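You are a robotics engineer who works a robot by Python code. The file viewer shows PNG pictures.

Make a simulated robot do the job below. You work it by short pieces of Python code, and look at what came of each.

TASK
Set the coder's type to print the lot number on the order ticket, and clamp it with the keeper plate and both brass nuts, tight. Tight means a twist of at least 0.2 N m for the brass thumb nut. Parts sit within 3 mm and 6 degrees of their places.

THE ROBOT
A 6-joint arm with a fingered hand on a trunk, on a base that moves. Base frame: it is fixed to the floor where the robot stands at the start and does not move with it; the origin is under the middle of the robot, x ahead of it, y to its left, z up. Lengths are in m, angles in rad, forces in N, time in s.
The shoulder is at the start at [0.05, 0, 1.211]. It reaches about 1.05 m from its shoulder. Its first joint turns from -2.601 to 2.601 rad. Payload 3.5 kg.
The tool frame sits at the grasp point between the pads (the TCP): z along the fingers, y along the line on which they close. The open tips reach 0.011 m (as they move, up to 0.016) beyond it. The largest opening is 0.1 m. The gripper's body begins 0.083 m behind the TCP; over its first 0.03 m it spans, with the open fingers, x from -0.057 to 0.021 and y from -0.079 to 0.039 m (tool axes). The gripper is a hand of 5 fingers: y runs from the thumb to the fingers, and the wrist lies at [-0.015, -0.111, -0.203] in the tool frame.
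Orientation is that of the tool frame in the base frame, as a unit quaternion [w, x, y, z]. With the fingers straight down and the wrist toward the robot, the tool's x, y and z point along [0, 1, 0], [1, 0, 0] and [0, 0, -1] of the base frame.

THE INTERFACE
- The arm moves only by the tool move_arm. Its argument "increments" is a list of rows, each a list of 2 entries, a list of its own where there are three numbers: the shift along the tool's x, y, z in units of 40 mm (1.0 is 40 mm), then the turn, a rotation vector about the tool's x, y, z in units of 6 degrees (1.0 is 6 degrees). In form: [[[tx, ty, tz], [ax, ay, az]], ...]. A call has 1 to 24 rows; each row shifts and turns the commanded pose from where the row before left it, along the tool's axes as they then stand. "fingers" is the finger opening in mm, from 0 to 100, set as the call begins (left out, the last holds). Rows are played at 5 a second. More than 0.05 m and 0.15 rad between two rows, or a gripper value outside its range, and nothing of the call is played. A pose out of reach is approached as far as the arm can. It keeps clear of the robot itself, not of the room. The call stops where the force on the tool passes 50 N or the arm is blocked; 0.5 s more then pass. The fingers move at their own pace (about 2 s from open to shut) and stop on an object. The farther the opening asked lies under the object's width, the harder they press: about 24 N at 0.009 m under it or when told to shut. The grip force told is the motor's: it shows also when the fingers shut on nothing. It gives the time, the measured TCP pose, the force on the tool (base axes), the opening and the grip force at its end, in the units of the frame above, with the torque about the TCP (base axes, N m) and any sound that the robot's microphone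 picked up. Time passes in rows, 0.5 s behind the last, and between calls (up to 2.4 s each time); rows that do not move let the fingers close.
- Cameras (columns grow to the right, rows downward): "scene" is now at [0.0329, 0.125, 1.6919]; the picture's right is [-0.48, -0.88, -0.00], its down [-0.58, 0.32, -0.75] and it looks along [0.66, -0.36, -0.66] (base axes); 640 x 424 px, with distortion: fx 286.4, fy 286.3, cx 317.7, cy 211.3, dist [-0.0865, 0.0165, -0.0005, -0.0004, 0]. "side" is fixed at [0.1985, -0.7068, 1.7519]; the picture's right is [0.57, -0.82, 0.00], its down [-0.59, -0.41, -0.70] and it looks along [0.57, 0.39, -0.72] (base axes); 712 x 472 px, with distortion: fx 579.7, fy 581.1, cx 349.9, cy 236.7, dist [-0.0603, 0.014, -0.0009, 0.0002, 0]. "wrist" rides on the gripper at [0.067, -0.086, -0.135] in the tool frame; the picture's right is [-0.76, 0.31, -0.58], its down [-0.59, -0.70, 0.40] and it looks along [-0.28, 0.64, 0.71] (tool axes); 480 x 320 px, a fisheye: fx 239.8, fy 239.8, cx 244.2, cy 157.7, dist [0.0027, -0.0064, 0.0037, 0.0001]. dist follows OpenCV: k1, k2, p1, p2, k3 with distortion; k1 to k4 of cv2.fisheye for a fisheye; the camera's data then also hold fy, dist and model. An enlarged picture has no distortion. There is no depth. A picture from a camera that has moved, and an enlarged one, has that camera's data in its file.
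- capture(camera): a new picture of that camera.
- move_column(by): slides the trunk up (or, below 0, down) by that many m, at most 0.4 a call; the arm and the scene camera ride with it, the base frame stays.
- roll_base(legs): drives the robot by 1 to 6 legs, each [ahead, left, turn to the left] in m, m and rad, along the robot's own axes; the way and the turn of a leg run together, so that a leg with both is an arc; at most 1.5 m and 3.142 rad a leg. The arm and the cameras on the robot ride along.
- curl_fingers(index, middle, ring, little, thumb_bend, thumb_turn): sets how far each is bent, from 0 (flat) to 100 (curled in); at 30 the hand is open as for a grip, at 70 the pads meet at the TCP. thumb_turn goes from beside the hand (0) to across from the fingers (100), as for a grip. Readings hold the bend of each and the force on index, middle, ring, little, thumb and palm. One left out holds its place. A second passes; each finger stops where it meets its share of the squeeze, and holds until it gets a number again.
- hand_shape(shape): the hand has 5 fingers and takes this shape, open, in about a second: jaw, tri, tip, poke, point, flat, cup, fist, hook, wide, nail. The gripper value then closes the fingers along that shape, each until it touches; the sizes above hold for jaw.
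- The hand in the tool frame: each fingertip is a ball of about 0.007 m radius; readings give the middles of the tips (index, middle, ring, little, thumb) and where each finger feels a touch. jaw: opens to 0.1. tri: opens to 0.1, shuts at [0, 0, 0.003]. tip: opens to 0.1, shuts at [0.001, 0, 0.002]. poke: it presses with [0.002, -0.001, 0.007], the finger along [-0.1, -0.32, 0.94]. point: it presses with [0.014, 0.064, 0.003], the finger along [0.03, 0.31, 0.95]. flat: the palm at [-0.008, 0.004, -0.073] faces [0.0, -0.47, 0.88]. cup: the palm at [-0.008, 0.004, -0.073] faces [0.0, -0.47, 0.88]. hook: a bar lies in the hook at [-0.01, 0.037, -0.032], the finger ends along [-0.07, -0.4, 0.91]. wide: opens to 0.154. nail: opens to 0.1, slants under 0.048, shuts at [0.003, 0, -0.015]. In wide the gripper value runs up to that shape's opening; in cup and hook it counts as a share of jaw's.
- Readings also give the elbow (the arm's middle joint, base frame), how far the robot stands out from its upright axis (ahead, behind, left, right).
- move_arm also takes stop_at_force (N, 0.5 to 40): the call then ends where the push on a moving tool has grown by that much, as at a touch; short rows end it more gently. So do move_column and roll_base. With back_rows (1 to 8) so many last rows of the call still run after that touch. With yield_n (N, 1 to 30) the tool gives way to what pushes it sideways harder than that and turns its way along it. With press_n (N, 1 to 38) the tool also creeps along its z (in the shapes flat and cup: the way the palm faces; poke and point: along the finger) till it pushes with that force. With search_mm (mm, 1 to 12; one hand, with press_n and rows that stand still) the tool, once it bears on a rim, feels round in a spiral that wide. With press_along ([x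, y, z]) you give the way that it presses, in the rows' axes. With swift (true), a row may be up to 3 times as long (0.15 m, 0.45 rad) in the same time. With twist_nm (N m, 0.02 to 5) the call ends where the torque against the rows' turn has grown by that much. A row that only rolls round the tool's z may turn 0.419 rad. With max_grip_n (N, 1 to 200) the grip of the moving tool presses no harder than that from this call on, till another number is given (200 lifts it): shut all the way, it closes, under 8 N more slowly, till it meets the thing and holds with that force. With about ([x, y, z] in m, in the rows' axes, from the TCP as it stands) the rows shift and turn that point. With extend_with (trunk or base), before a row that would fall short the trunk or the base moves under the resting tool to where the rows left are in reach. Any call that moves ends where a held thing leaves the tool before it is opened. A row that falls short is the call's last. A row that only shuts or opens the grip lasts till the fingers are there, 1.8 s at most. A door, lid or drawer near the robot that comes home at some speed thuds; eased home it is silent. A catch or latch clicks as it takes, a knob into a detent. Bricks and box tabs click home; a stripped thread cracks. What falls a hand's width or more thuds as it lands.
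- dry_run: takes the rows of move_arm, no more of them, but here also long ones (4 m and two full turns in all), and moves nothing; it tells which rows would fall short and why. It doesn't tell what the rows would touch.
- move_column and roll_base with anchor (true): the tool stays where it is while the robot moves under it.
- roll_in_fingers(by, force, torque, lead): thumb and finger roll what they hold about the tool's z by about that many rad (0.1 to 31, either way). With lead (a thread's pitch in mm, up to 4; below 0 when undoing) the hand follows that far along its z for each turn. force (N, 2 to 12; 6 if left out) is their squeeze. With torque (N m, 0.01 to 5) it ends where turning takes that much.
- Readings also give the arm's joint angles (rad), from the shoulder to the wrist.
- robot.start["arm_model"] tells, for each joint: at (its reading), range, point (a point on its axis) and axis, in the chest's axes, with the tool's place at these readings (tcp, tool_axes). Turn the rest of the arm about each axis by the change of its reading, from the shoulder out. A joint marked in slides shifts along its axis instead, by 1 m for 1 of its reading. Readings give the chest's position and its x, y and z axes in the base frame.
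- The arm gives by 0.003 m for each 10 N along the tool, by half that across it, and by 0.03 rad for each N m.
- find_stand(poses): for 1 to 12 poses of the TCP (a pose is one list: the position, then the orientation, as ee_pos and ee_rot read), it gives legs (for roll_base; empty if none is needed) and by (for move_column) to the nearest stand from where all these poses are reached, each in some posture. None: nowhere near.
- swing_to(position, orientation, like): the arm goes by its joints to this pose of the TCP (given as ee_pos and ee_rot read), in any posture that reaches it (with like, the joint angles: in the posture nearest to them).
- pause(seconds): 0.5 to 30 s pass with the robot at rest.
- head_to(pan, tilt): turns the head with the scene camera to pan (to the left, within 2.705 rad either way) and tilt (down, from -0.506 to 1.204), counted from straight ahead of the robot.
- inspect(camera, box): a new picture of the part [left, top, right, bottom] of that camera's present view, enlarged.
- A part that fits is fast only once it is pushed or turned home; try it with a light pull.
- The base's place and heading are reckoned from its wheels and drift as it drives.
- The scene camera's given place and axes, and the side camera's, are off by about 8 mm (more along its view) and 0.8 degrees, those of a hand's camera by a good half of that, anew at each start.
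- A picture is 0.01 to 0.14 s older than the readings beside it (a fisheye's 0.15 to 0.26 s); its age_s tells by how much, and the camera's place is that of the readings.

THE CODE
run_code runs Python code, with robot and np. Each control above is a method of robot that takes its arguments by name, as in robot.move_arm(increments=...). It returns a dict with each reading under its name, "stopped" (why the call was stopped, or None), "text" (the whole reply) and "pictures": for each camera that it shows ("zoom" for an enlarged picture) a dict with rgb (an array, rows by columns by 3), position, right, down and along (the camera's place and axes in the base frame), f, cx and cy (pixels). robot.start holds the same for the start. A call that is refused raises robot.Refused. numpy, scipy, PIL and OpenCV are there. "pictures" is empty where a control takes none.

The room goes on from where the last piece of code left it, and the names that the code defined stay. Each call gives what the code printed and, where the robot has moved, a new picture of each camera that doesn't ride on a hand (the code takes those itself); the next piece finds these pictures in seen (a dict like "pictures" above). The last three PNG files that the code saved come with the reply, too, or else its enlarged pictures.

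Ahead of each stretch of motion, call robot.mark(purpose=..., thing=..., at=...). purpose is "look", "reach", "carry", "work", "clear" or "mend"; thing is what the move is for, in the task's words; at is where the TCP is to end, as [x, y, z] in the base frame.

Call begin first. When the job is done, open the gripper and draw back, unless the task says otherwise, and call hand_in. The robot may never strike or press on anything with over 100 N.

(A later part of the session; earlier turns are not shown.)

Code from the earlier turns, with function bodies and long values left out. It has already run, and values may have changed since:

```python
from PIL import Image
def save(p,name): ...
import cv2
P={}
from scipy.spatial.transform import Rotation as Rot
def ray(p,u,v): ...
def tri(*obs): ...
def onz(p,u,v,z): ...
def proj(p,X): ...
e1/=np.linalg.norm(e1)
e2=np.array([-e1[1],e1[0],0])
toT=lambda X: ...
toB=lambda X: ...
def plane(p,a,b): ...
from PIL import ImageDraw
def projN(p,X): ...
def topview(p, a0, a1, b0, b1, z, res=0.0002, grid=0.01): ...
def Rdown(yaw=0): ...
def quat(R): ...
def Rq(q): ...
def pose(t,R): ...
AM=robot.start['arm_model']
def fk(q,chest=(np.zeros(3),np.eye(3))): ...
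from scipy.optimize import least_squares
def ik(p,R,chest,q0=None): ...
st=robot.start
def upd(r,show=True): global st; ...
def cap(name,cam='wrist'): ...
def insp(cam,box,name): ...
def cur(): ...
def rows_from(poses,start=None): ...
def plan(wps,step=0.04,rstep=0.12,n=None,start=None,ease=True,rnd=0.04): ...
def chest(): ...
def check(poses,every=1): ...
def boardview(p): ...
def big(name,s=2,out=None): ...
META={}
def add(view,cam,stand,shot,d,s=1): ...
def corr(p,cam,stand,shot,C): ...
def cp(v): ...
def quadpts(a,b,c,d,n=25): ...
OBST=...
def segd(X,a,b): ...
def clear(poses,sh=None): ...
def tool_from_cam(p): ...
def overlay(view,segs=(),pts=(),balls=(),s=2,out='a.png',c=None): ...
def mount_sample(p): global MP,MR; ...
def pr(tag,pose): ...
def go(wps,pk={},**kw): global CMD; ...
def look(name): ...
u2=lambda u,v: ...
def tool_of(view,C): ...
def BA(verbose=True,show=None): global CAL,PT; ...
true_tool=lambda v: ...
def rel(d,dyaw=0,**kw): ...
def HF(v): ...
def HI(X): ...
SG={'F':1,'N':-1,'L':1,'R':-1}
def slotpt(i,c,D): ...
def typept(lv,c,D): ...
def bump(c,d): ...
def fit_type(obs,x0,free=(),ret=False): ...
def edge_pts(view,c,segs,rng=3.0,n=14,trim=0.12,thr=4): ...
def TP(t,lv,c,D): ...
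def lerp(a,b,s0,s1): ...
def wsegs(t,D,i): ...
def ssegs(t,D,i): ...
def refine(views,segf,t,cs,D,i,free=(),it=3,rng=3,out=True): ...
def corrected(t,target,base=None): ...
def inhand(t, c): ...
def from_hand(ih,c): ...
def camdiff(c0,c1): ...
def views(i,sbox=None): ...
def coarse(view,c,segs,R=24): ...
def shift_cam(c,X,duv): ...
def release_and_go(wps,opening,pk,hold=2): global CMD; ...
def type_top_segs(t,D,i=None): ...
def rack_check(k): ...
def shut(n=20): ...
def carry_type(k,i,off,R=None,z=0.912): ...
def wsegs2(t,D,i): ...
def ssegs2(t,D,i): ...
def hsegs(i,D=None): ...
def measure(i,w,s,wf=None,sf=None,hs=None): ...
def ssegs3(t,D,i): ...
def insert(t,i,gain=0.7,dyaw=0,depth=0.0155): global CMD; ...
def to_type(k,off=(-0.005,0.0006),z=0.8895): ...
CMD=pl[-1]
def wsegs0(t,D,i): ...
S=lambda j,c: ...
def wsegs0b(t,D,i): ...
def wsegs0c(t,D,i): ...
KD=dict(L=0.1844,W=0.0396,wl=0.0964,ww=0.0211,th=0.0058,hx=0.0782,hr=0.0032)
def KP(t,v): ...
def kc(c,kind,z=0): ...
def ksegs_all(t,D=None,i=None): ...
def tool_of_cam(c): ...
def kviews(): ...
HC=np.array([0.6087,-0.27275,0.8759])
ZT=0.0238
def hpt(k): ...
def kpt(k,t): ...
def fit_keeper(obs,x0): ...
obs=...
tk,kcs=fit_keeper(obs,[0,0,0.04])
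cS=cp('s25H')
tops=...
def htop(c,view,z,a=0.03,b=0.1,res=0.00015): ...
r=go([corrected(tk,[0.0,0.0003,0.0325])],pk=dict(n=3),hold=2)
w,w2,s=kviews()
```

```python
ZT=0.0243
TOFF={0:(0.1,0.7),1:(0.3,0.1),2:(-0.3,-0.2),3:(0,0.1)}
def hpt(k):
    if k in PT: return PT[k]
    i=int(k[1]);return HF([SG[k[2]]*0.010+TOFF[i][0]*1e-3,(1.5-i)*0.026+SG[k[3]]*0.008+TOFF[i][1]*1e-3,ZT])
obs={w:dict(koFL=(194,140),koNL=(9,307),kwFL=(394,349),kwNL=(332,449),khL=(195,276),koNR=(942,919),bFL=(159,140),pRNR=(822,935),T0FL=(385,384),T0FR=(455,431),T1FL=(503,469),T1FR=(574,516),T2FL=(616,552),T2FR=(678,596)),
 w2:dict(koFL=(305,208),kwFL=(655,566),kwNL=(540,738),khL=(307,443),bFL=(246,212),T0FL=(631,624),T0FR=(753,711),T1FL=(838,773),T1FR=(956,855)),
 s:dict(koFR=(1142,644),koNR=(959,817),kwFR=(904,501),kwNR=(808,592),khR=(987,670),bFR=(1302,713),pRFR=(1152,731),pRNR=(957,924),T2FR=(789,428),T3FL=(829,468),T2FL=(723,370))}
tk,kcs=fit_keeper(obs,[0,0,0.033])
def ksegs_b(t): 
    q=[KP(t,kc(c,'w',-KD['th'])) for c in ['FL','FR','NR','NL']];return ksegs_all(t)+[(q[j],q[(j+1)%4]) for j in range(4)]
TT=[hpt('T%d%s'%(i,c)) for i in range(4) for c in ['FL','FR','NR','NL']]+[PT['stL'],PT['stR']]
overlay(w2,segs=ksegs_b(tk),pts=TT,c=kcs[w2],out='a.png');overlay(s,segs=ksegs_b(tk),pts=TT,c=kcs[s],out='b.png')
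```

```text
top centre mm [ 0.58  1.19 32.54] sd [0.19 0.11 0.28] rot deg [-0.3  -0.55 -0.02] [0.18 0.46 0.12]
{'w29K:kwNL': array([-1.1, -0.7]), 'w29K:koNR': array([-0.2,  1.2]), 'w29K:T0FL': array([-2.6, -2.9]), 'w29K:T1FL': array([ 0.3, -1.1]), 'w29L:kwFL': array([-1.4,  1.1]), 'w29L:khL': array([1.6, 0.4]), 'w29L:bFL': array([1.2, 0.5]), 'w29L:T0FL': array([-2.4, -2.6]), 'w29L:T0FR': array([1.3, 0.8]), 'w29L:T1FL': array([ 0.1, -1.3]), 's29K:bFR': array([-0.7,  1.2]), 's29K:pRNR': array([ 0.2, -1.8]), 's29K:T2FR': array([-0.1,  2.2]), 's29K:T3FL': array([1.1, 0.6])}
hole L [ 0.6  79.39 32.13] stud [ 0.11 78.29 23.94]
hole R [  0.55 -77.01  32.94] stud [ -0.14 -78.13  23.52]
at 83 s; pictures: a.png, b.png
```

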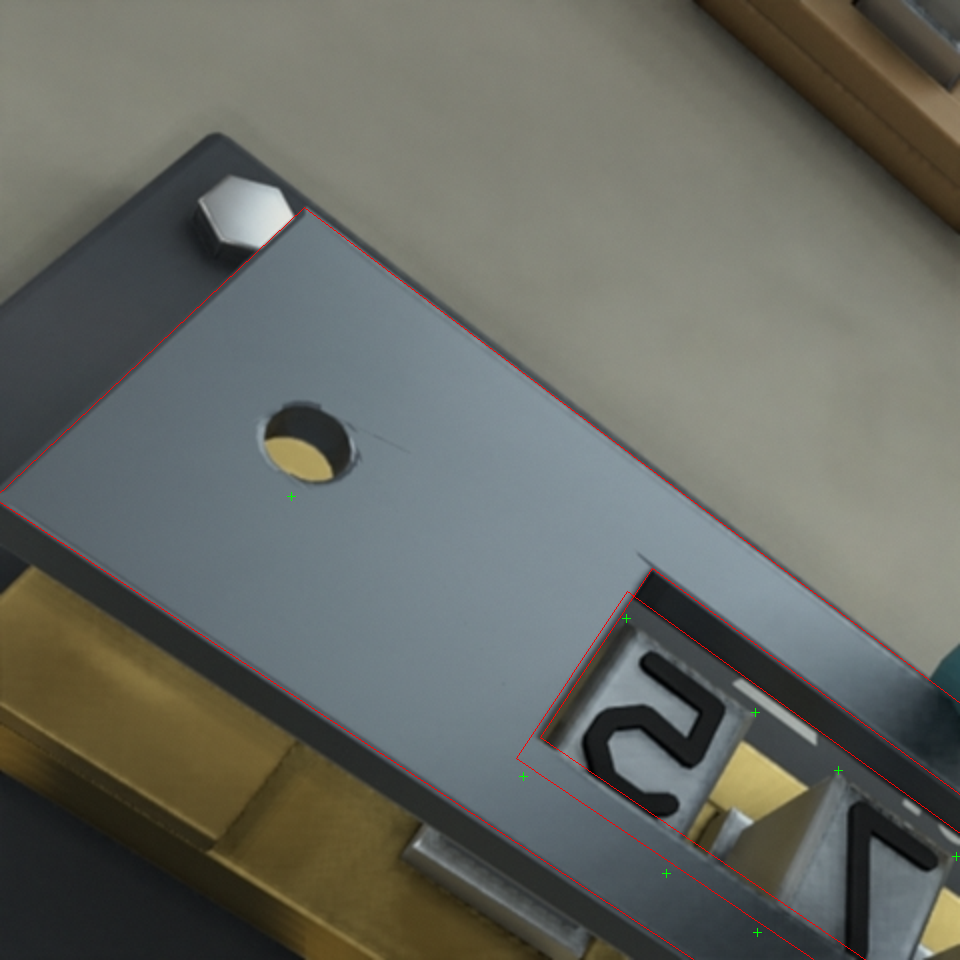

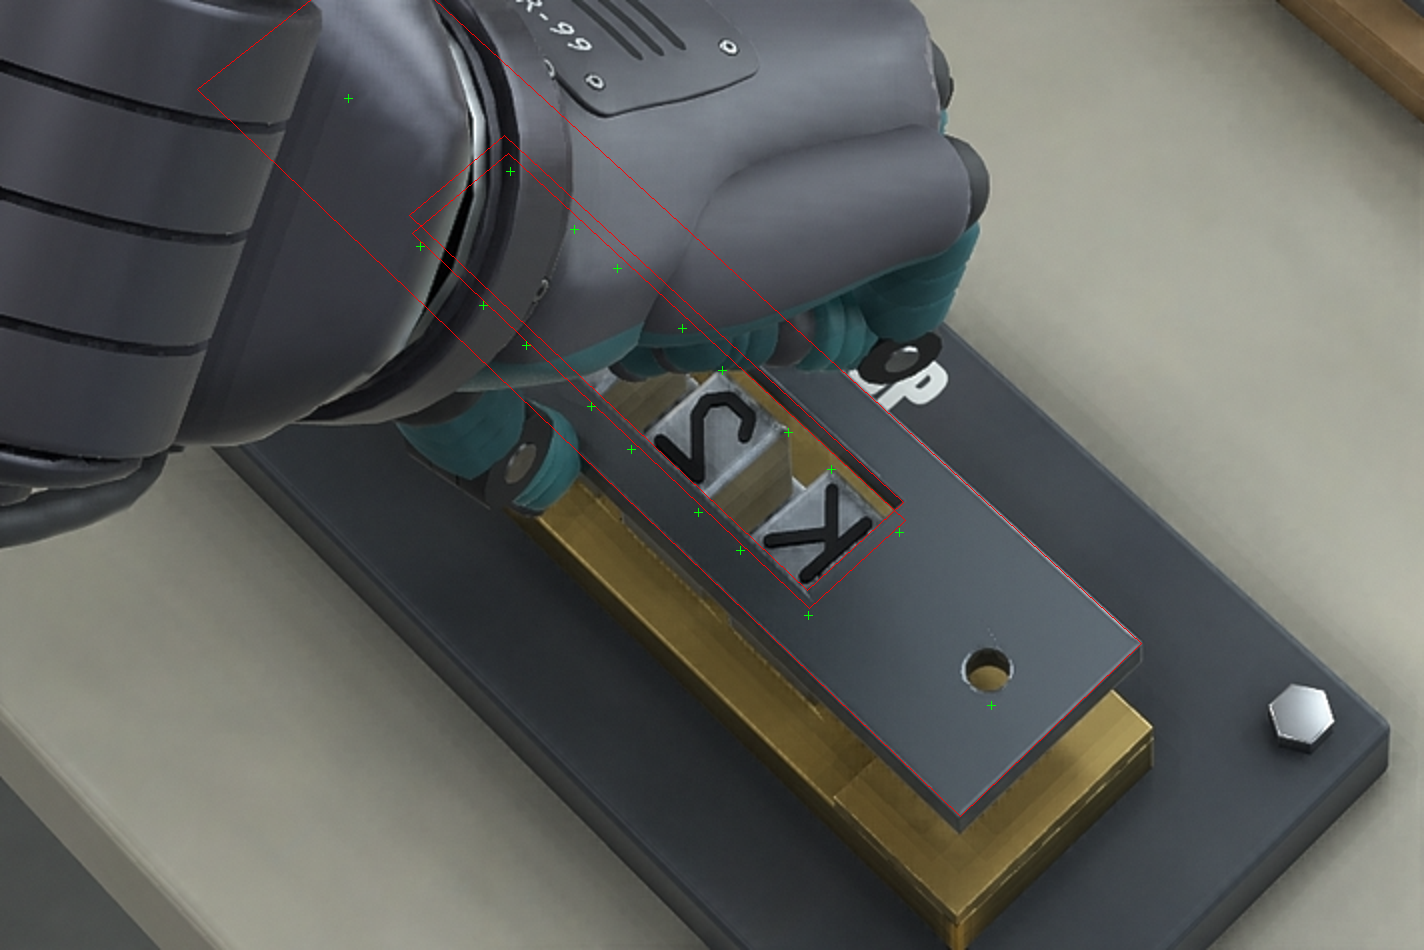

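```python
c=toT(CMD[0])+[-0.0005,-0.0009,0];R=CMD[1]
pl=[(toB(c),R)]+[(toB(c+[0,0,-0.002*k]),R) for k in range(1,14)]
z0=st['ee_pos'][2];r=upd(robot.move_arm(increments=rows_from(pl,CMD),stop_at_force=4));dz=r['ee_pos'][2]-z0;CMD=(toB(c+[0,0,dz]),R) if r['stopped'] else pl[-1];print('sank',dz,r['finger forces'],r['touch'])
w,w2,s=kviews();big(w);big(w2);big(s)
```

```text
t 86.2 T [ 0.6126 -0.2735  0.886 ] yaw 0.02 tilt [-0.19 -0.59] F [-0.5  0.9 -0.2] Tq [-0.019 -0.064 -0.05 ] open 0.031 grip 20.3 stop stopped in row 14: the force on the tool changed by as much as was asked; the commanded pose now lies on the row's line, as far along as the tool got
sank -0.024599999999999955 [10.2, 10.3, 0.0, 0.0, 20.2, 0.0] [[0.0091, 0.0182, 0.0042], [-0.0098, 0.018, 0.004], None, None, [-0.0001, -0.0217, 0.0016]]
at 86 s; pictures: scene, side, w30K_b.png, w30L_b.png, s30K_b.png
```

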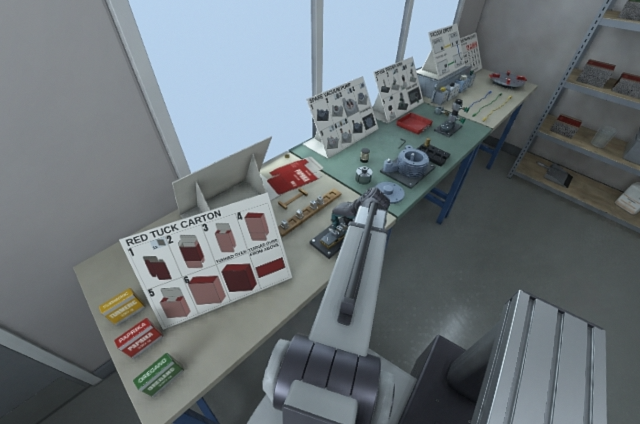

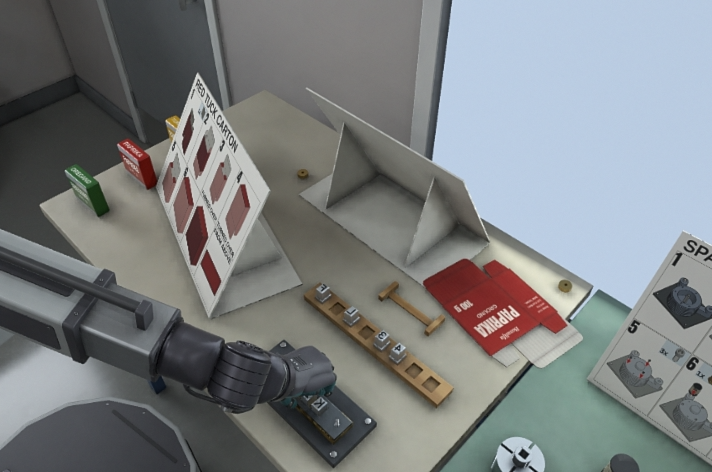

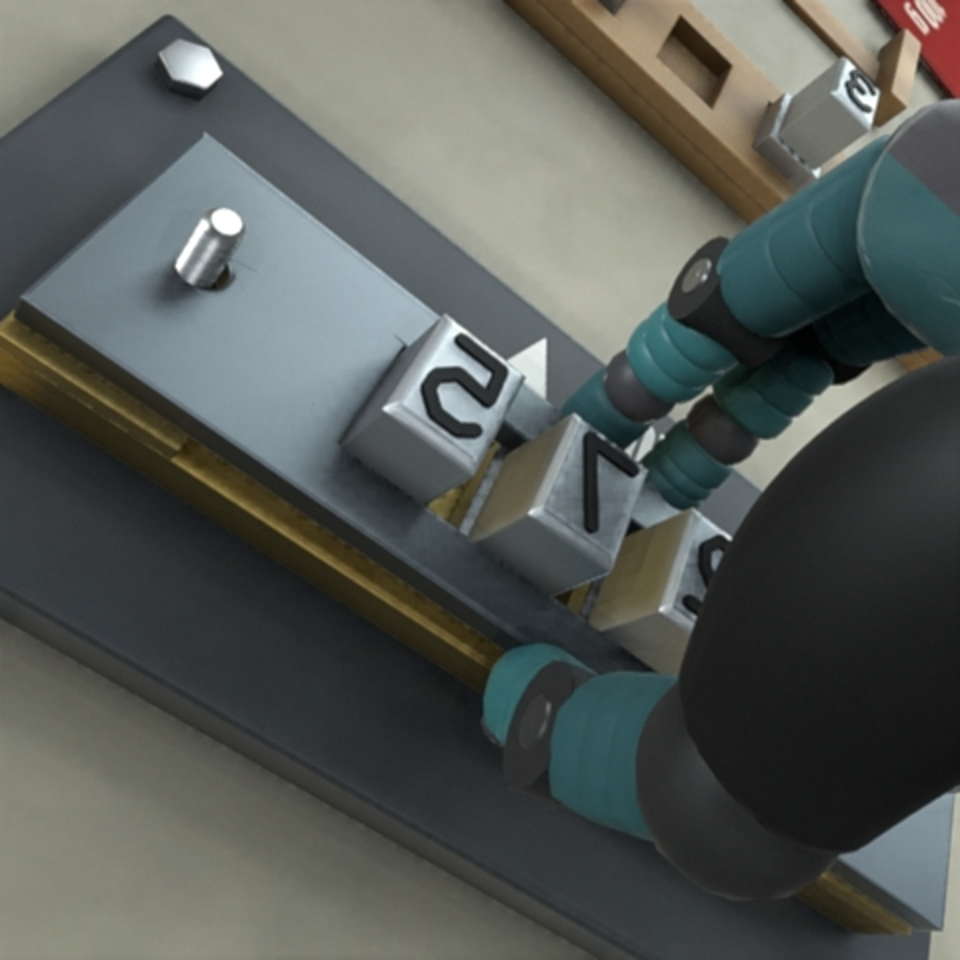

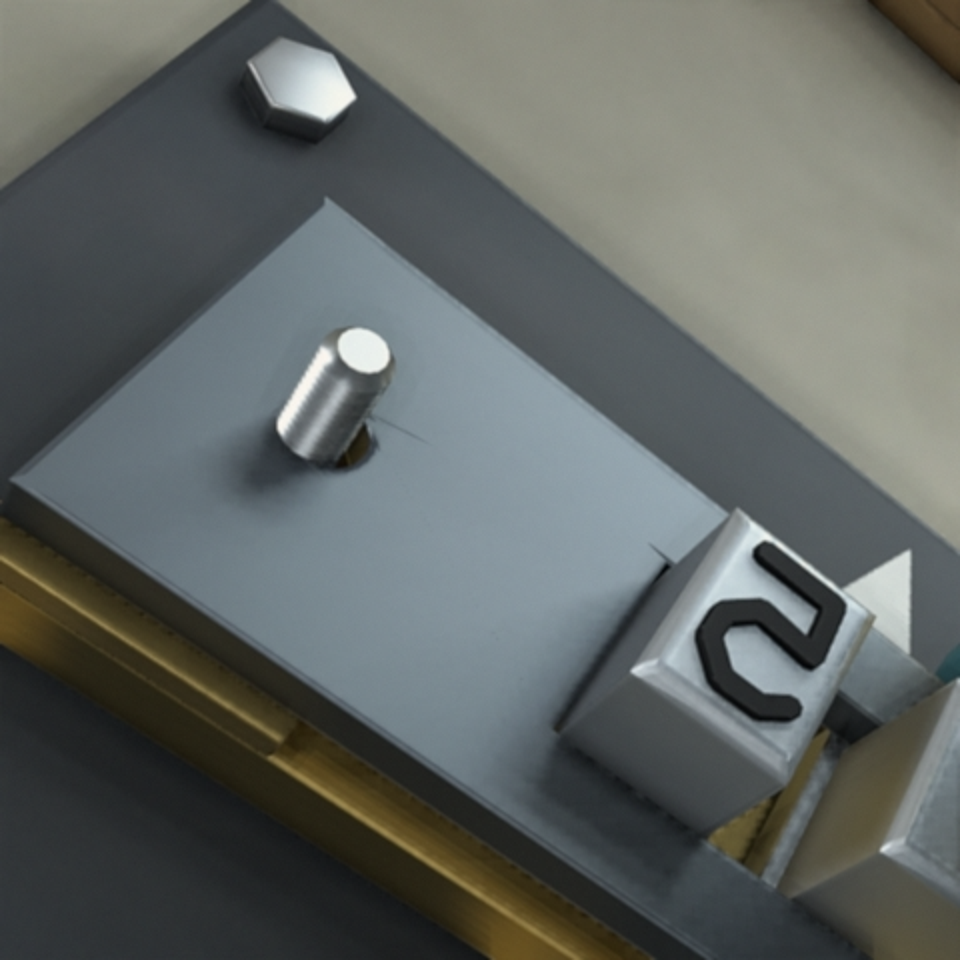

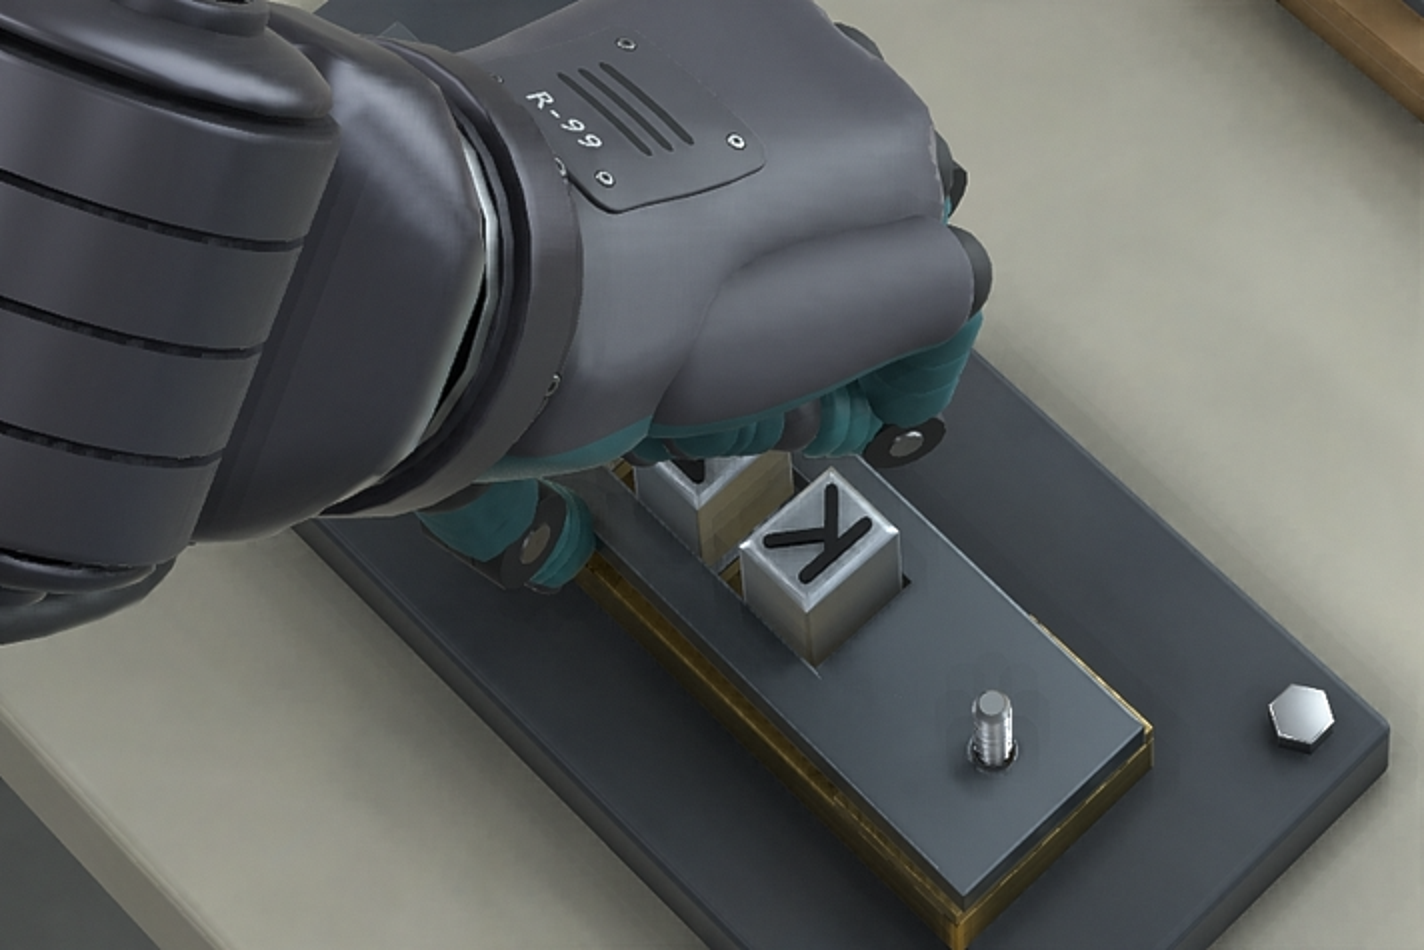

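```python
def circ(X,r,n=36): return [X+r*(np.cos(a)*e1+np.sin(a)*e2) for a in np.linspace(0,2*np.pi,n+1)]
def csegs(X,r): q=circ(X,r);return list(zip(q[:-1],q[1:]))
for v,uvs in {'w2nL':[(254,220),(320,194),(273,242),(303,173)],'w3N':[u2(745,158),u2(807,203),u2(760,147)],'s_nR':[(316,210),(397,226),(345,189),(366,249)]}.items():
    X=PT['nL' if v=='w2nL' else 'nR'];print(v,[round(float(np.linalg.norm(onz(cp(v),*uv,X[2])-X))*1000,1) for uv in uvs])
overlay('s_nR',segs=csegs(PT['nR'],0.013)+csegs(PT['nR']-[0,0,0.010],0.013)+csegs(PT['nR'],0.003),out='a.png')
c=cp('w30L');print('stud width',np.linalg.norm(onz(c,*u2(278,425),0.888)-onz(c,*u2(343,459),0.888)))
cS=corr(seen['side'],'side',0,'S',CAL)
for z in (0.2,0.3,0.4):
    print(z,[round(float(np.linalg.norm((onz(cS,u,v,z)-[0.229,0.155,0])[:2])),3) for u,v in [(0,455),(33,421),(72,404),(113,399),(152,410),(178,432),(193,462)]])
cC=corr(seen['scene'],'scene',1,'c2',CAL)
print('pump board BL',toT(tri((cS,587,380),(cC,320,158))[0]),'TL',toT(tri((cS,683,233),(cC,307,98))[0]))
insp('scene',[330,215,420,320],'legs');META['legs']=('scene',1,'c2')
```

```text
w2nL [13.0, 12.9, 13.2, 13.5]
w3N [13.1, 13.4, 12.4]
s_nR [13.1, 13.2, 12.6, 13.3]
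stud width 0.005723437855024392
0.2 [0.322, 0.34, 0.334, 0.326, 0.313, 0.303, 0.296]
0.3 [0.247, 0.264, 0.267, 0.274, 0.284, 0.295, 0.306]
0.4 [0.171, 0.189, 0.204, 0.233, 0.267, 0.298, 0.323]
pump board BL [ 1.0182 -0.5932  0.825 ] TL [ 1.1259 -0.6012  1.1174]
at 86 s; pictures: a.png, legs.png
```

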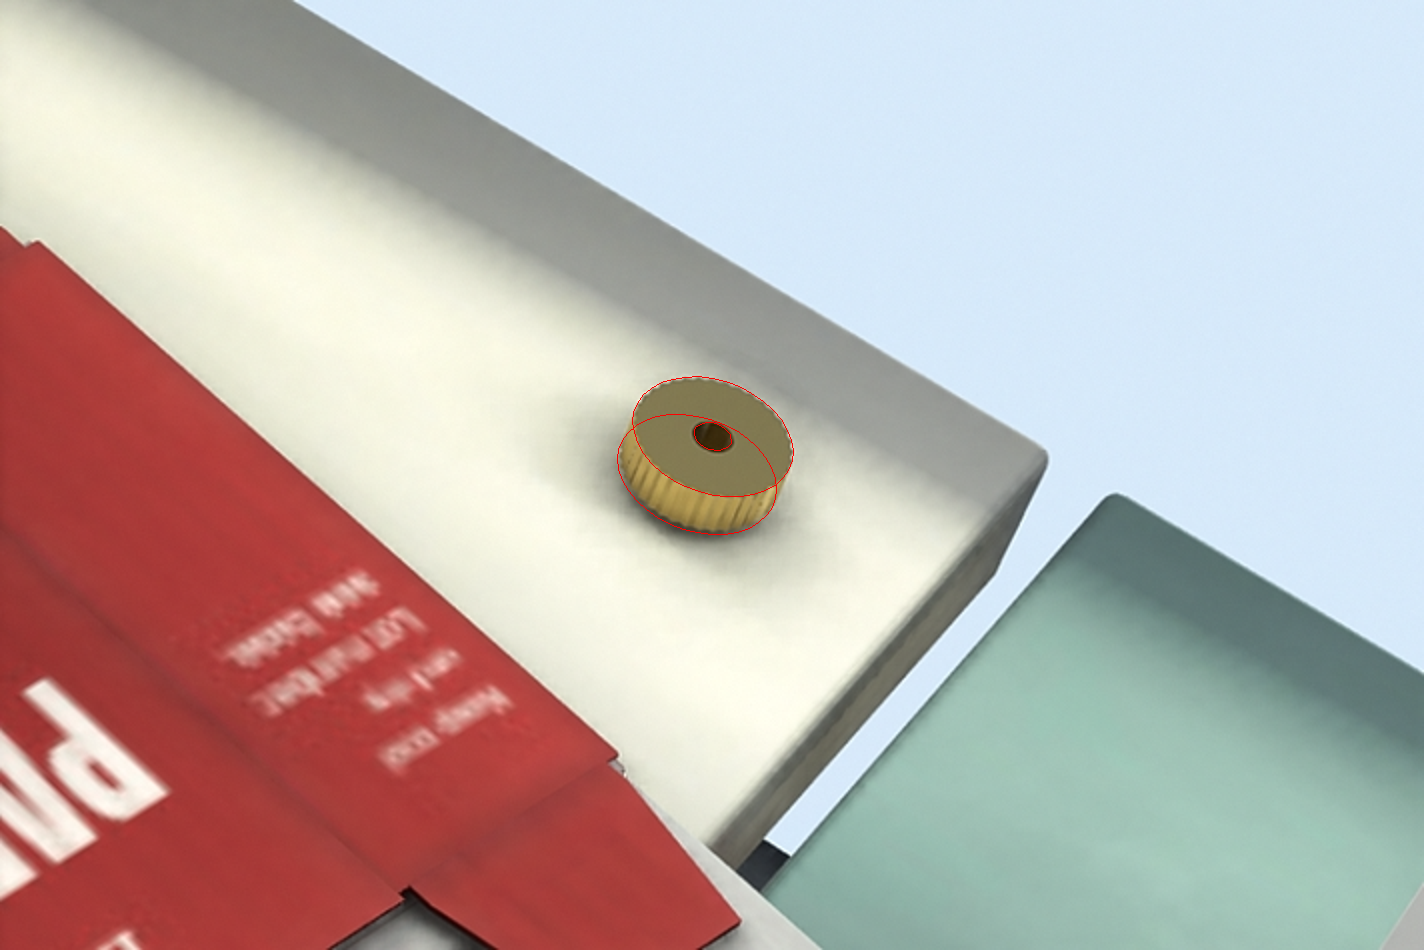

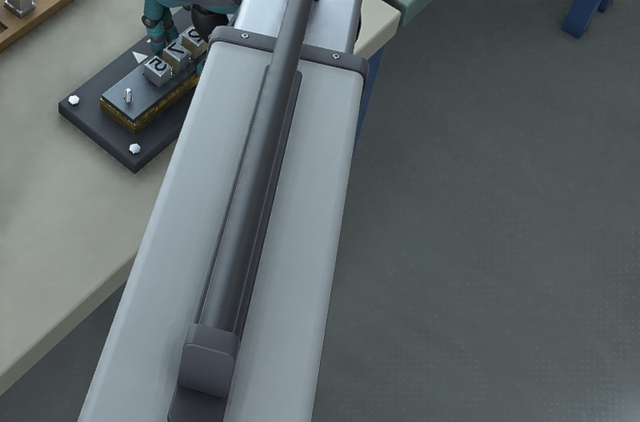

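```python
OBST['pump']=quadpts([1.0,-0.595,0.85],[1.126,-0.601,1.117],[1.126,-1.0,1.117],[1.0,-1.0,0.85])
NR=toT(PT['nR']);NL=toT(PT['nL']);YN=np.radians(-18)
def chest_at(bt,h=0.003): return np.r_[toB([bt[0],bt[1],0])[:2]+[0,-0.0024],1.211],Rot.from_rotvec([0,0,h]).as_matrix()
def check2(poses,ch,q=None,every=3):
    q=np.array(st['joint angles'],float) if q is None else q
    for i,(p,R) in enumerate(poses):
        q=ik(p,R,ch,q);bad=[j for j in range(7) if j!=2 and not AM['range'][j][0]<=q[j]<=AM['range'][j][1]]
        if i%every==0 or bad or i==len(poses)-1: print(i,toT(p),q.round(3),'BAD %s'%bad if bad else '')
    clear(poses,sh=toT(ch[0]+ch[1]@[0.052,0,0]));return q
c=toT(CMD[0]);W1=[0.895,-0.385,0.965]
pl=plan([([c[0],c[1],0.945],CMD[1]),(W1,Rdown(YN))],start=CMD,step=0.035,rnd=0.025);check2(pl,chest())
B2=np.array([0.24,-0.2])
for u in (0.25,0.5,0.75,0.9,1): check2(pl[-1:],chest_at(np.array([0.2,0.192])*(1-u)+u*B2))
pl2=plan([([NR[0]-0.01,NR[1]+0.003,0.93],Rdown(YN)),([NR[0],NR[1],0.863],Rdown(YN))],start=pl[-1]);check2(pl2,chest_at(B2))
```

```text
0 [ 0.6104 -0.2716  0.8929] [ 1.261  1.365 -0.     0.075  0.631 -1.117 -1.311] 
3 [ 0.6464 -0.2859  0.9475] [ 1.214  1.467 -0.     0.093  0.585 -1.153 -1.168] 
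6 [ 0.7394 -0.323   0.9541] [ 1.11   1.489  0.     0.164  0.513 -1.064 -0.958] 
9 [ 0.8324 -0.36    0.9606] [ 1.026  1.506  0.     0.242  0.424 -0.997 -0.755] 
12 [ 0.895 -0.385  0.965] [ 0.979  1.517 -0.     0.297  0.358 -0.963 -0.62 ] 
clearance [((0.115, 12), ('arm', 'tuck')), ((0.121, 12), ('palm', 'ticket')), ((0.124, 12), ('wrist', 'ticket')), ((0.127, 12), ('idx', 'ticket')), ((0.129, 12), ('cam', 'ticket'))]
0 [ 0.895 -0.385  0.965] [ 0.9    1.509  0.     0.222  0.309 -0.928 -0.525] 
clearance [((0.121, 0), ('palm', 'ticket')), ((0.124, 0), ('wrist', 'ticket')), ((0.127, 0), ('idx', 'ticket')), ((0.129, 0), ('cam', 'ticket')), ((0.135, 0), ('arm', 'tuck'))]
0 [ 0.895 -0.385  0.965] [ 0.794  1.503  0.     0.153  0.238 -0.893 -0.399] 
clearance [((0.121, 0), ('palm', 'ticket')), ((0.124, 0), ('wrist', 'ticket')), ((0.127, 0), ('idx', 'ticket')), ((0.129, 0), ('cam', 'ticket')), ((0.154, 0), ('arm', 'ticket'))]
0 [ 0.895 -0.385  0.965] [ 0.665  1.496  0.     0.093  0.143 -0.862 -0.236] 
clearance [((0.121, 0), ('palm', 'ticket')), ((0.124, 0), ('wrist', 'ticket')), ((0.127, 0), ('idx', 'ticket')), ((0.129, 0), ('cam', 'ticket')), ((0.154, 0), ('arm', 'ticket'))]
0 [ 0.895 -0.385  0.965] [ 0.574  1.492  0.     0.062  0.072 -0.848 -0.117] 
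clearance [((0.121, 0), ('palm', 'ticket')), ((0.124, 0), ('wrist', 'ticket')), ((0.127, 0), ('idx', 'ticket')), ((0.129, 0), ('cam', 'ticket')), ((0.154, 0), ('arm', 'ticket'))]
0 [ 0.895 -0.385  0.965] [ 0.508  1.489 -0.     0.044  0.019 -0.842 -0.029] 
clearance [((0.121, 0), ('palm', 'ticket')), ((0.124, 0), ('wrist', 'ticket')), ((0.127, 0), ('idx', 'ticket')), ((0.129, 0), ('cam', 'ticket')), ((0.154, 0), ('arm', 'ticket'))]
0 [ 0.9061 -0.3885  0.9633] [ 0.507  1.488  0.     0.056  0.018 -0.841 -0.028] 
3 [ 1.0065 -0.4207  0.9482] [ 0.503  1.478 -0.     0.162  0.015 -0.831 -0.023] 
6 [ 1.1143 -0.4552  0.9284] [ 0.5    1.466  0.     0.277  0.013 -0.819 -0.019] 
9 [ 1.1379 -0.4626  0.863 ] [ 0.499  1.387 -0.     0.311  0.013 -0.74  -0.019] 
clearance [((0.042, 4), ('cam', 'ticket')), ((0.055, 9), ('idx', 'wall')), ((0.071, 7), ('arm', 'ticket')), ((0.073, 9), ('lit', 'wall')), ((0.079, 9), ('palm', 'wall'))]
at 86 s; pictures: none, as the robot has not moved
```

```python
c=toT(CMD[0]);W1=[0.89,-0.40,0.965]
robot.mark(purpose='reach',thing='right brass nut',at=list(map(float,toB([NR[0],NR[1],0.863]))))
r=release_and_go([([c[0],c[1],0.945],CMD[1]),(W1,Rdown(YN))],54,dict(step=0.035,rnd=0.025),hold=0)
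def leg_to(bt,h=None,frm=None):
    x,y,th=frm or st['robot x, y, heading'];d=toB([bt[0],bt[1],0])[:2]-[x,y];c_,s_=np.cos(th),np.sin(th)
    return [float(c_*d[0]+s_*d[1]),float(-s_*d[0]+c_*d[1]),0.0 if h is None else float(h-th)]
r=upd(robot.roll_base(legs=[leg_to(B2)],anchor=True));print(r['text'])
r=upd(robot.hand_shape(shape='tip'))
look('w31')
insp('side',[250,345,368,444],'s31H');META['s31H']=('side',0,'S');save(P['w31'],'a.png')
```

```text
t 90.4 T [ 0.8917 -0.4031  0.9677] yaw -17.91 tilt [-0.21  0.42] F [ 0.1 -0.3  0.4] Tq [0.03  0.005 0.01 ] open 0.0556 grip 0.2 stop None
t 98.8 T [ 0.8906 -0.3918  0.9674] yaw -17.81 tilt [-0.14  0.33] F [ 0.7 -0.4 -0.7] Tq [ 0.021 -0.006  0.   ] open 0.0556 grip 0.1 stop None
time_s: 98.8
ee_pos: [0.8121, -0.5359, 0.9674]
ee_rot: [-0.003, 0.855, 0.519, 0.001]
ft_force: [0.6, -0.5, -0.7]
wrist_torque: [0.02, -0.01, 0.0]
opening: 0.0556
gripper_force: 0.1
shape: tri
bend: [48.0, 48.0, 94.0, 96.0, 47.0, 100.0]
finger forces: [0.0, 0.0, 0.0, 0.1, 0.0, 0.1]
fingertips: [[0.0095, 0.0347, 0.0042], [-0.0092, 0.0345, 0.0044], [-0.0241, -0.0177, -0.0409], [-0.0334, -0.0163, -0.0492], [0.0004, -0.0351, 0.0035]]
joint angles: [0.534, 1.494, 0.0, 0.049, 0.049, -0.853, -0.072]
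elbow: [0.6236, -0.4499, 1.1792]
trunk travel left (down, up): [-0.706, 0.004]
robot x, y, heading: [0.2001, -0.2274, -0.001]
stands out: [0.666, 0.339, 0.319, 0.371]
chest position: [0.2031, -0.2312, 1.2108]
chest axes: [[1.0, -0.0014, 0.0007], [0.0014, 1.0, 0.0], [-0.0007, 0.0, 1.0]]
head pan, tilt: [-0.951, 0.798]
t 99.7 T [ 0.8906 -0.3918  0.9675] yaw -17.81 tilt [-0.14  0.33] F [0.2 0.6 0.2] Tq [0.01  0.002 0.01 ] open 0.0998 grip 0.1 stop None
cam-derived [ 0.8908 -0.3937  0.9679] yaw -17.71 tilt [0.04 0.35]
commanded   [ 0.89  -0.4    0.965] yaw -18.00 tilt [-0.  0.]
at 100 s; pictures: scene, side, w31.png, s31H.png, a.png
```

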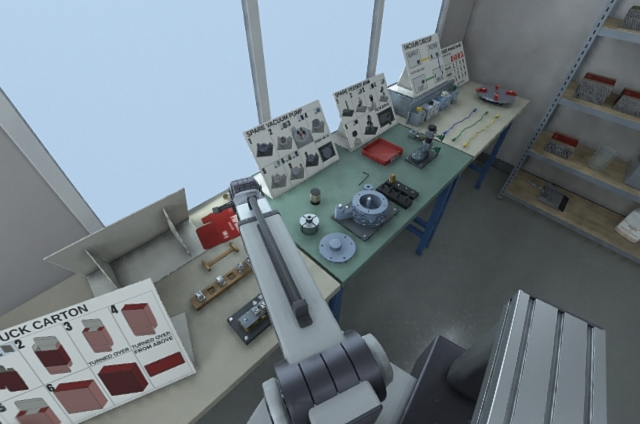

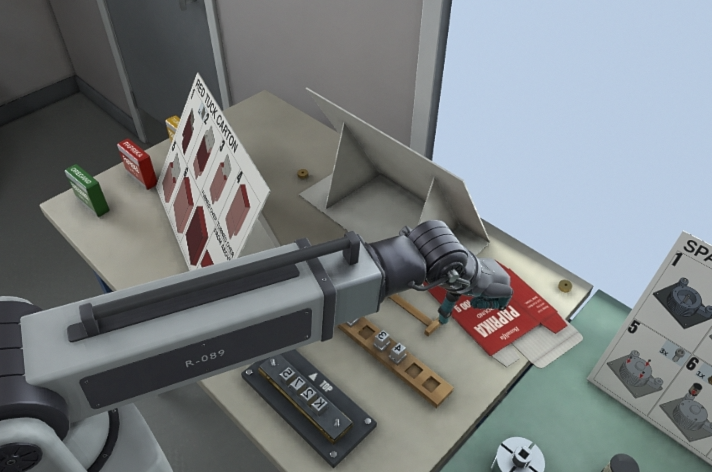

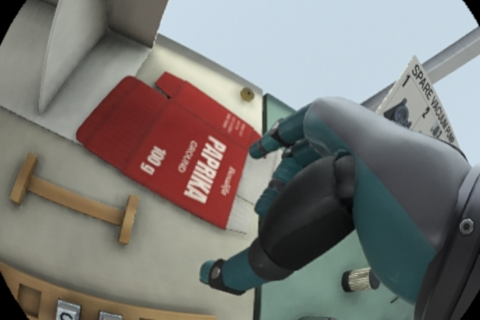

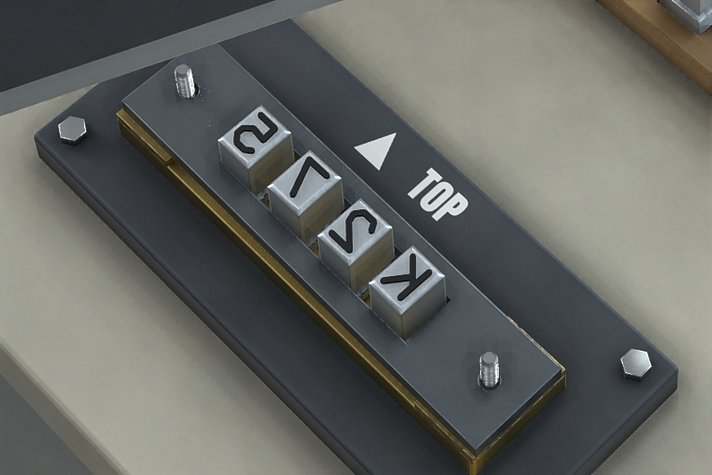

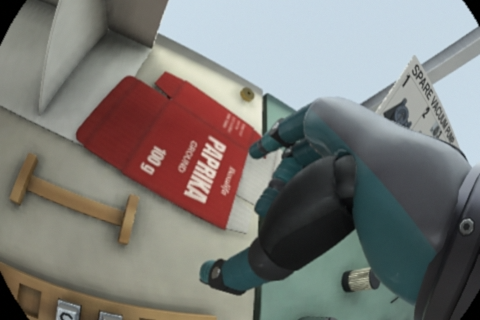

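```python
def find_nut(view,c,X0,R=40,out='a.png',r=0.013,h=0.010):
    """shift of the nut's outline in the picture -> place on its top plane"""
    img=np.asarray(P[view]['rgb']).astype(float);X=X0.copy()
    br=(img[...,0]-img[...,2])/(img.sum(2)+30);m=(br>0.12)&(img[...,1]>0.65*img[...,0])
    n,lab,stt,cen=cv2.connectedComponentsWithStats(cv2.morphologyEx(m.astype(np.uint8),cv2.MORPH_CLOSE,np.ones((5,5))))
    u0=projN(c,X-[0,0,h/2]);k=min([j for j in range(1,n) if stt[j,4]>150],key=lambda j:np.linalg.norm(cen[j]-u0))
    X=onz(c,*cen[k],X0[2]-h/2)+[0,0,h/2]
    return X,cen[k]
z=insp('wrist',[207,55,287,135],'w31N');META['w31N']=('wrist',2,'w31');c=cp('w31N')
X,uv=find_nut('w31N',c,PT['nR']);print(toT(X),toT(X-PT['nR']))
overlay('w31N',segs=csegs(X,0.013)+csegs(X-[0,0,0.010],0.013)+csegs(X,0.003),c=c)
```

```text
[ 1.1414 -0.463   0.8607] [ 0.0035 -0.0005  0.    ]
at 100 s; pictures: w31N.png, a.png
```

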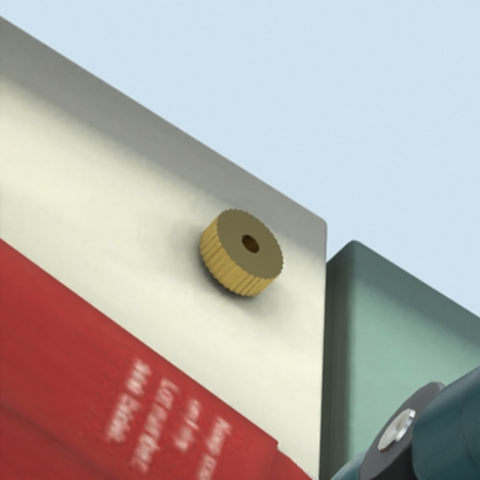

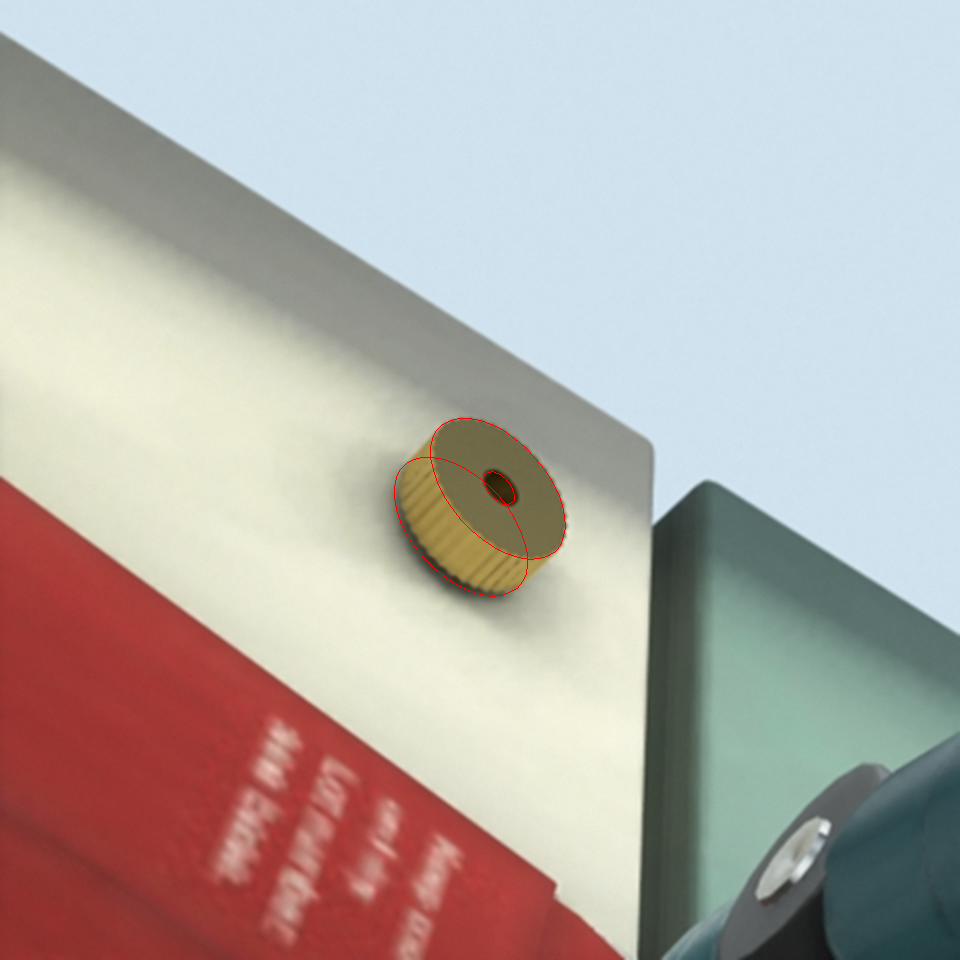

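```python
CMD=tool_from_cam(P['w31']);N1=toT(X)
def Rp(yaw,pitch):
    R=Rdown(yaw);return R@Rot.from_rotvec([-pitch,0,0]).as_matrix()
RN=Rp(YN,np.radians(2));pr('RN',(CMD[0],RN))
g=N1[:2]-0.001*np.array([np.cos(YN),np.sin(YN)])
pl=plan([([1.02,-0.445,0.945],RN),([g[0],g[1],0.915],RN),([g[0],g[1],0.869],RN)],start=CMD,step=0.03,rnd=0.025);check2(pl,chest())
r=go([([1.02,-0.445,0.945],RN),([g[0],g[1],0.915],RN),([g[0],g[1],0.869],RN)],pk=dict(step=0.03,rnd=0.025),fingers=40,hold=2);print(r['fingertips'][0],r['fingertips'][4],r['joint angles'])
z=insp('wrist',[185,165,275,255],'w32N');META['w32N']=('wrist',2,'w32');c=cp('w32N')
X,uv=find_nut('w32N',c,toB(N1));p,R=tool_of_cam(c);print('nut',toT(X),'in tool',(R.T@(X-p)*1000).round(1));pr('tool',(p,R));pr('cmd',CMD)
overlay('w32N',segs=csegs(X,0.013)+csegs(X-[0,0,0.010],0.013)+csegs(X,0.003),c=c)
insp('side',[506,248,624,327],'s32N');big('s32N')
```

```text
RN [ 0.8908 -0.3937  0.9679] yaw -18.00 tilt [ 1.9  -0.62]
0 [ 0.8986 -0.3967  0.9665] [ 0.539  1.493  0.     0.056  0.057 -0.848 -0.083] 
3 [ 0.9692 -0.4248  0.954 ] [ 0.538  1.478 -0.     0.128  0.054 -0.813 -0.081] 
6 [ 1.0483 -0.4492  0.938 ] [ 0.529  1.463  0.     0.209  0.043 -0.783 -0.067] 
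9 [ 1.1283 -0.4609  0.9165] [ 0.506  1.447 -0.     0.291  0.023 -0.766 -0.036] 
12 [ 1.1405 -0.4627  0.869 ] [ 0.503  1.389 -0.     0.31   0.022 -0.708 -0.033] 
clearance [((0.053, 12), ('idx', 'wall')), ((0.057, 6), ('cam', 'ticket')), ((0.07, 10), ('arm', 'ticket')), ((0.071, 11), ('lit', 'wall')), ((0.079, 11), ('palm', 'wall'))]
t 103.2 T [ 1.1404 -0.462   0.8696] yaw -18.16 tilt [ 1.9  -0.63] F [0.6 0.5 0. ] Tq [-0.031  0.005 -0.01 ] open 0.0379 grip 0.1 stop None
[0.0002, 0.0266, 0.0044] [0.0005, -0.0284, 0.0024] [0.501, 1.388, 0.0, 0.311, 0.014, -0.709, -0.023]
Traceback (most recent call last):
  File "code67", line 10, in <module>
    X,uv=find_nut('w32N',c,toB(N1));p,R=tool_of_cam(c);print('nut',toT(X),'in tool',(R.T@(X-p)*1000).round(1));pr('tool',(p,R));pr('cmd',CMD)
         ~~~~~~~~^^^^^^^^^^^^^^^^^^
  File "code66", line 7, in find_nut
    u0=projN(c,X-[0,0,h/2]);k=min([j for j in range(1,n) if stt[j,4]>150],key=lambda j:np.linalg.norm(cen[j]-u0))
                              ~~~^^^^^^^^^^^^^^^^^^^^^^^^^^^^^^^^^^^^^^^^^^^^^^^^^^^^^^^^^^^^^^^^^^^^^^^^^^^^^^^^
ValueError: min() iterable argument is empty
at 103 s; pictures: scene, side, w32N.png
```

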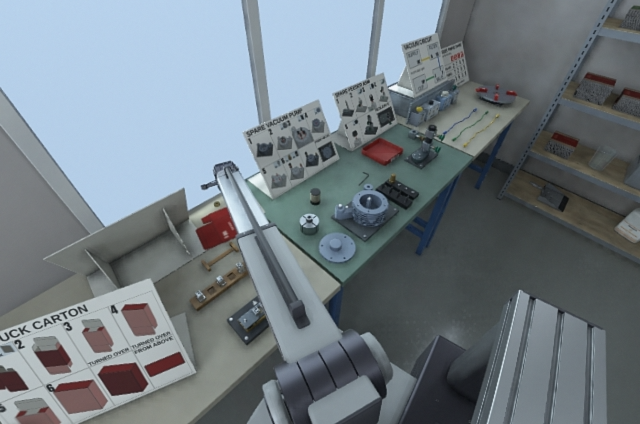

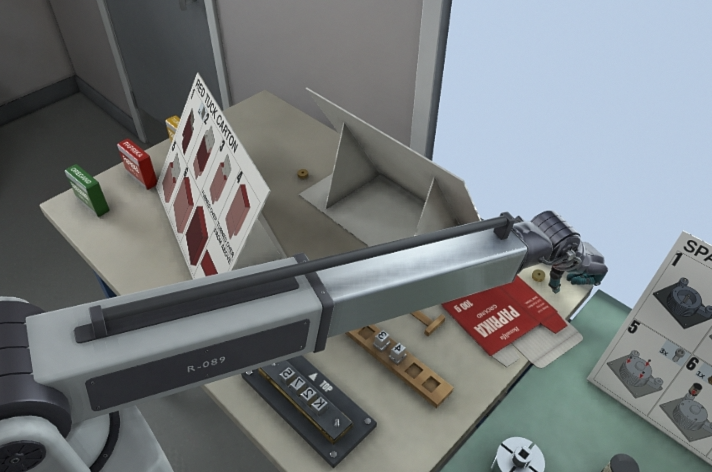

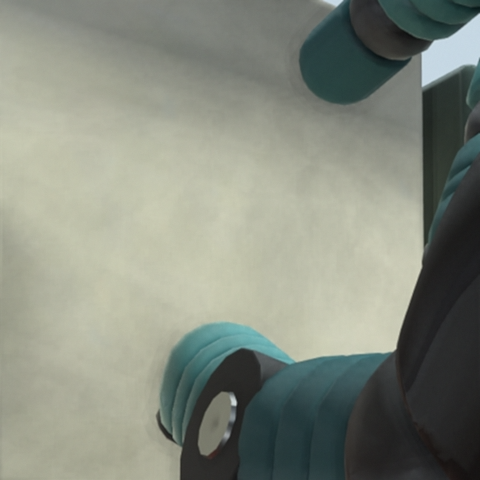

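```python
print(st['text'])
insp('side',[490,240,608,319],'s32N');META['s32N']=('side',0,'S');big('s32N')
cap('w32');insp('wrist',[120,110,280,270],'w32W');META['w32W']=('wrist',2,'w32');big('w32W');big('w32')
```

```text
time_s: 103.2
ee_pos: [1.0466, -0.647, 0.8696]
ee_rot: [0.015, 0.856, 0.516, 0.009]
ft_force: [0.7, 0.4, 0.0]
mean force: [0.15, -0.08, -0.12]
wrist_torque: [-0.03, 0.01, -0.01]
opening: 0.0379
gripper_force: 0.1
shape: tip
bend: [53.0, 91.0, 94.0, 96.0, 54.0, 100.0]
finger forces: [0.1, 0.1, 0.0, 0.0, 0.1, 0.0]
fingertips: [[0.0002, 0.0266, 0.0044], [-0.0085, -0.011, -0.031], [-0.0241, -0.0177, -0.0409], [-0.0334, -0.0163, -0.0492], [0.0005, -0.0284, 0.0024]]
joint angles: [0.501, 1.388, 0.0, 0.311, 0.014, -0.709, -0.023]
elbow: [0.8488, -0.5559, 1.0849]
joints allow a turn about the tool's z of: [0.698, -0.524]
trunk travel left (down, up): [-0.706, 0.004]
robot x, y, heading: [0.2001, -0.2273, -0.001]
stands out: [0.883, 0.339, 0.319, 0.48]
chest position: [0.2036, -0.2315, 1.2108]
chest axes: [[1.0, -0.0014, 0.0003], [0.0014, 1.0, 0.0002], [-0.0003, -0.0002, 1.0]]
head pan, tilt: [-0.951, 0.798]
at 103 s; pictures: w32W.png, w32W_b.png, w32_b.png
```

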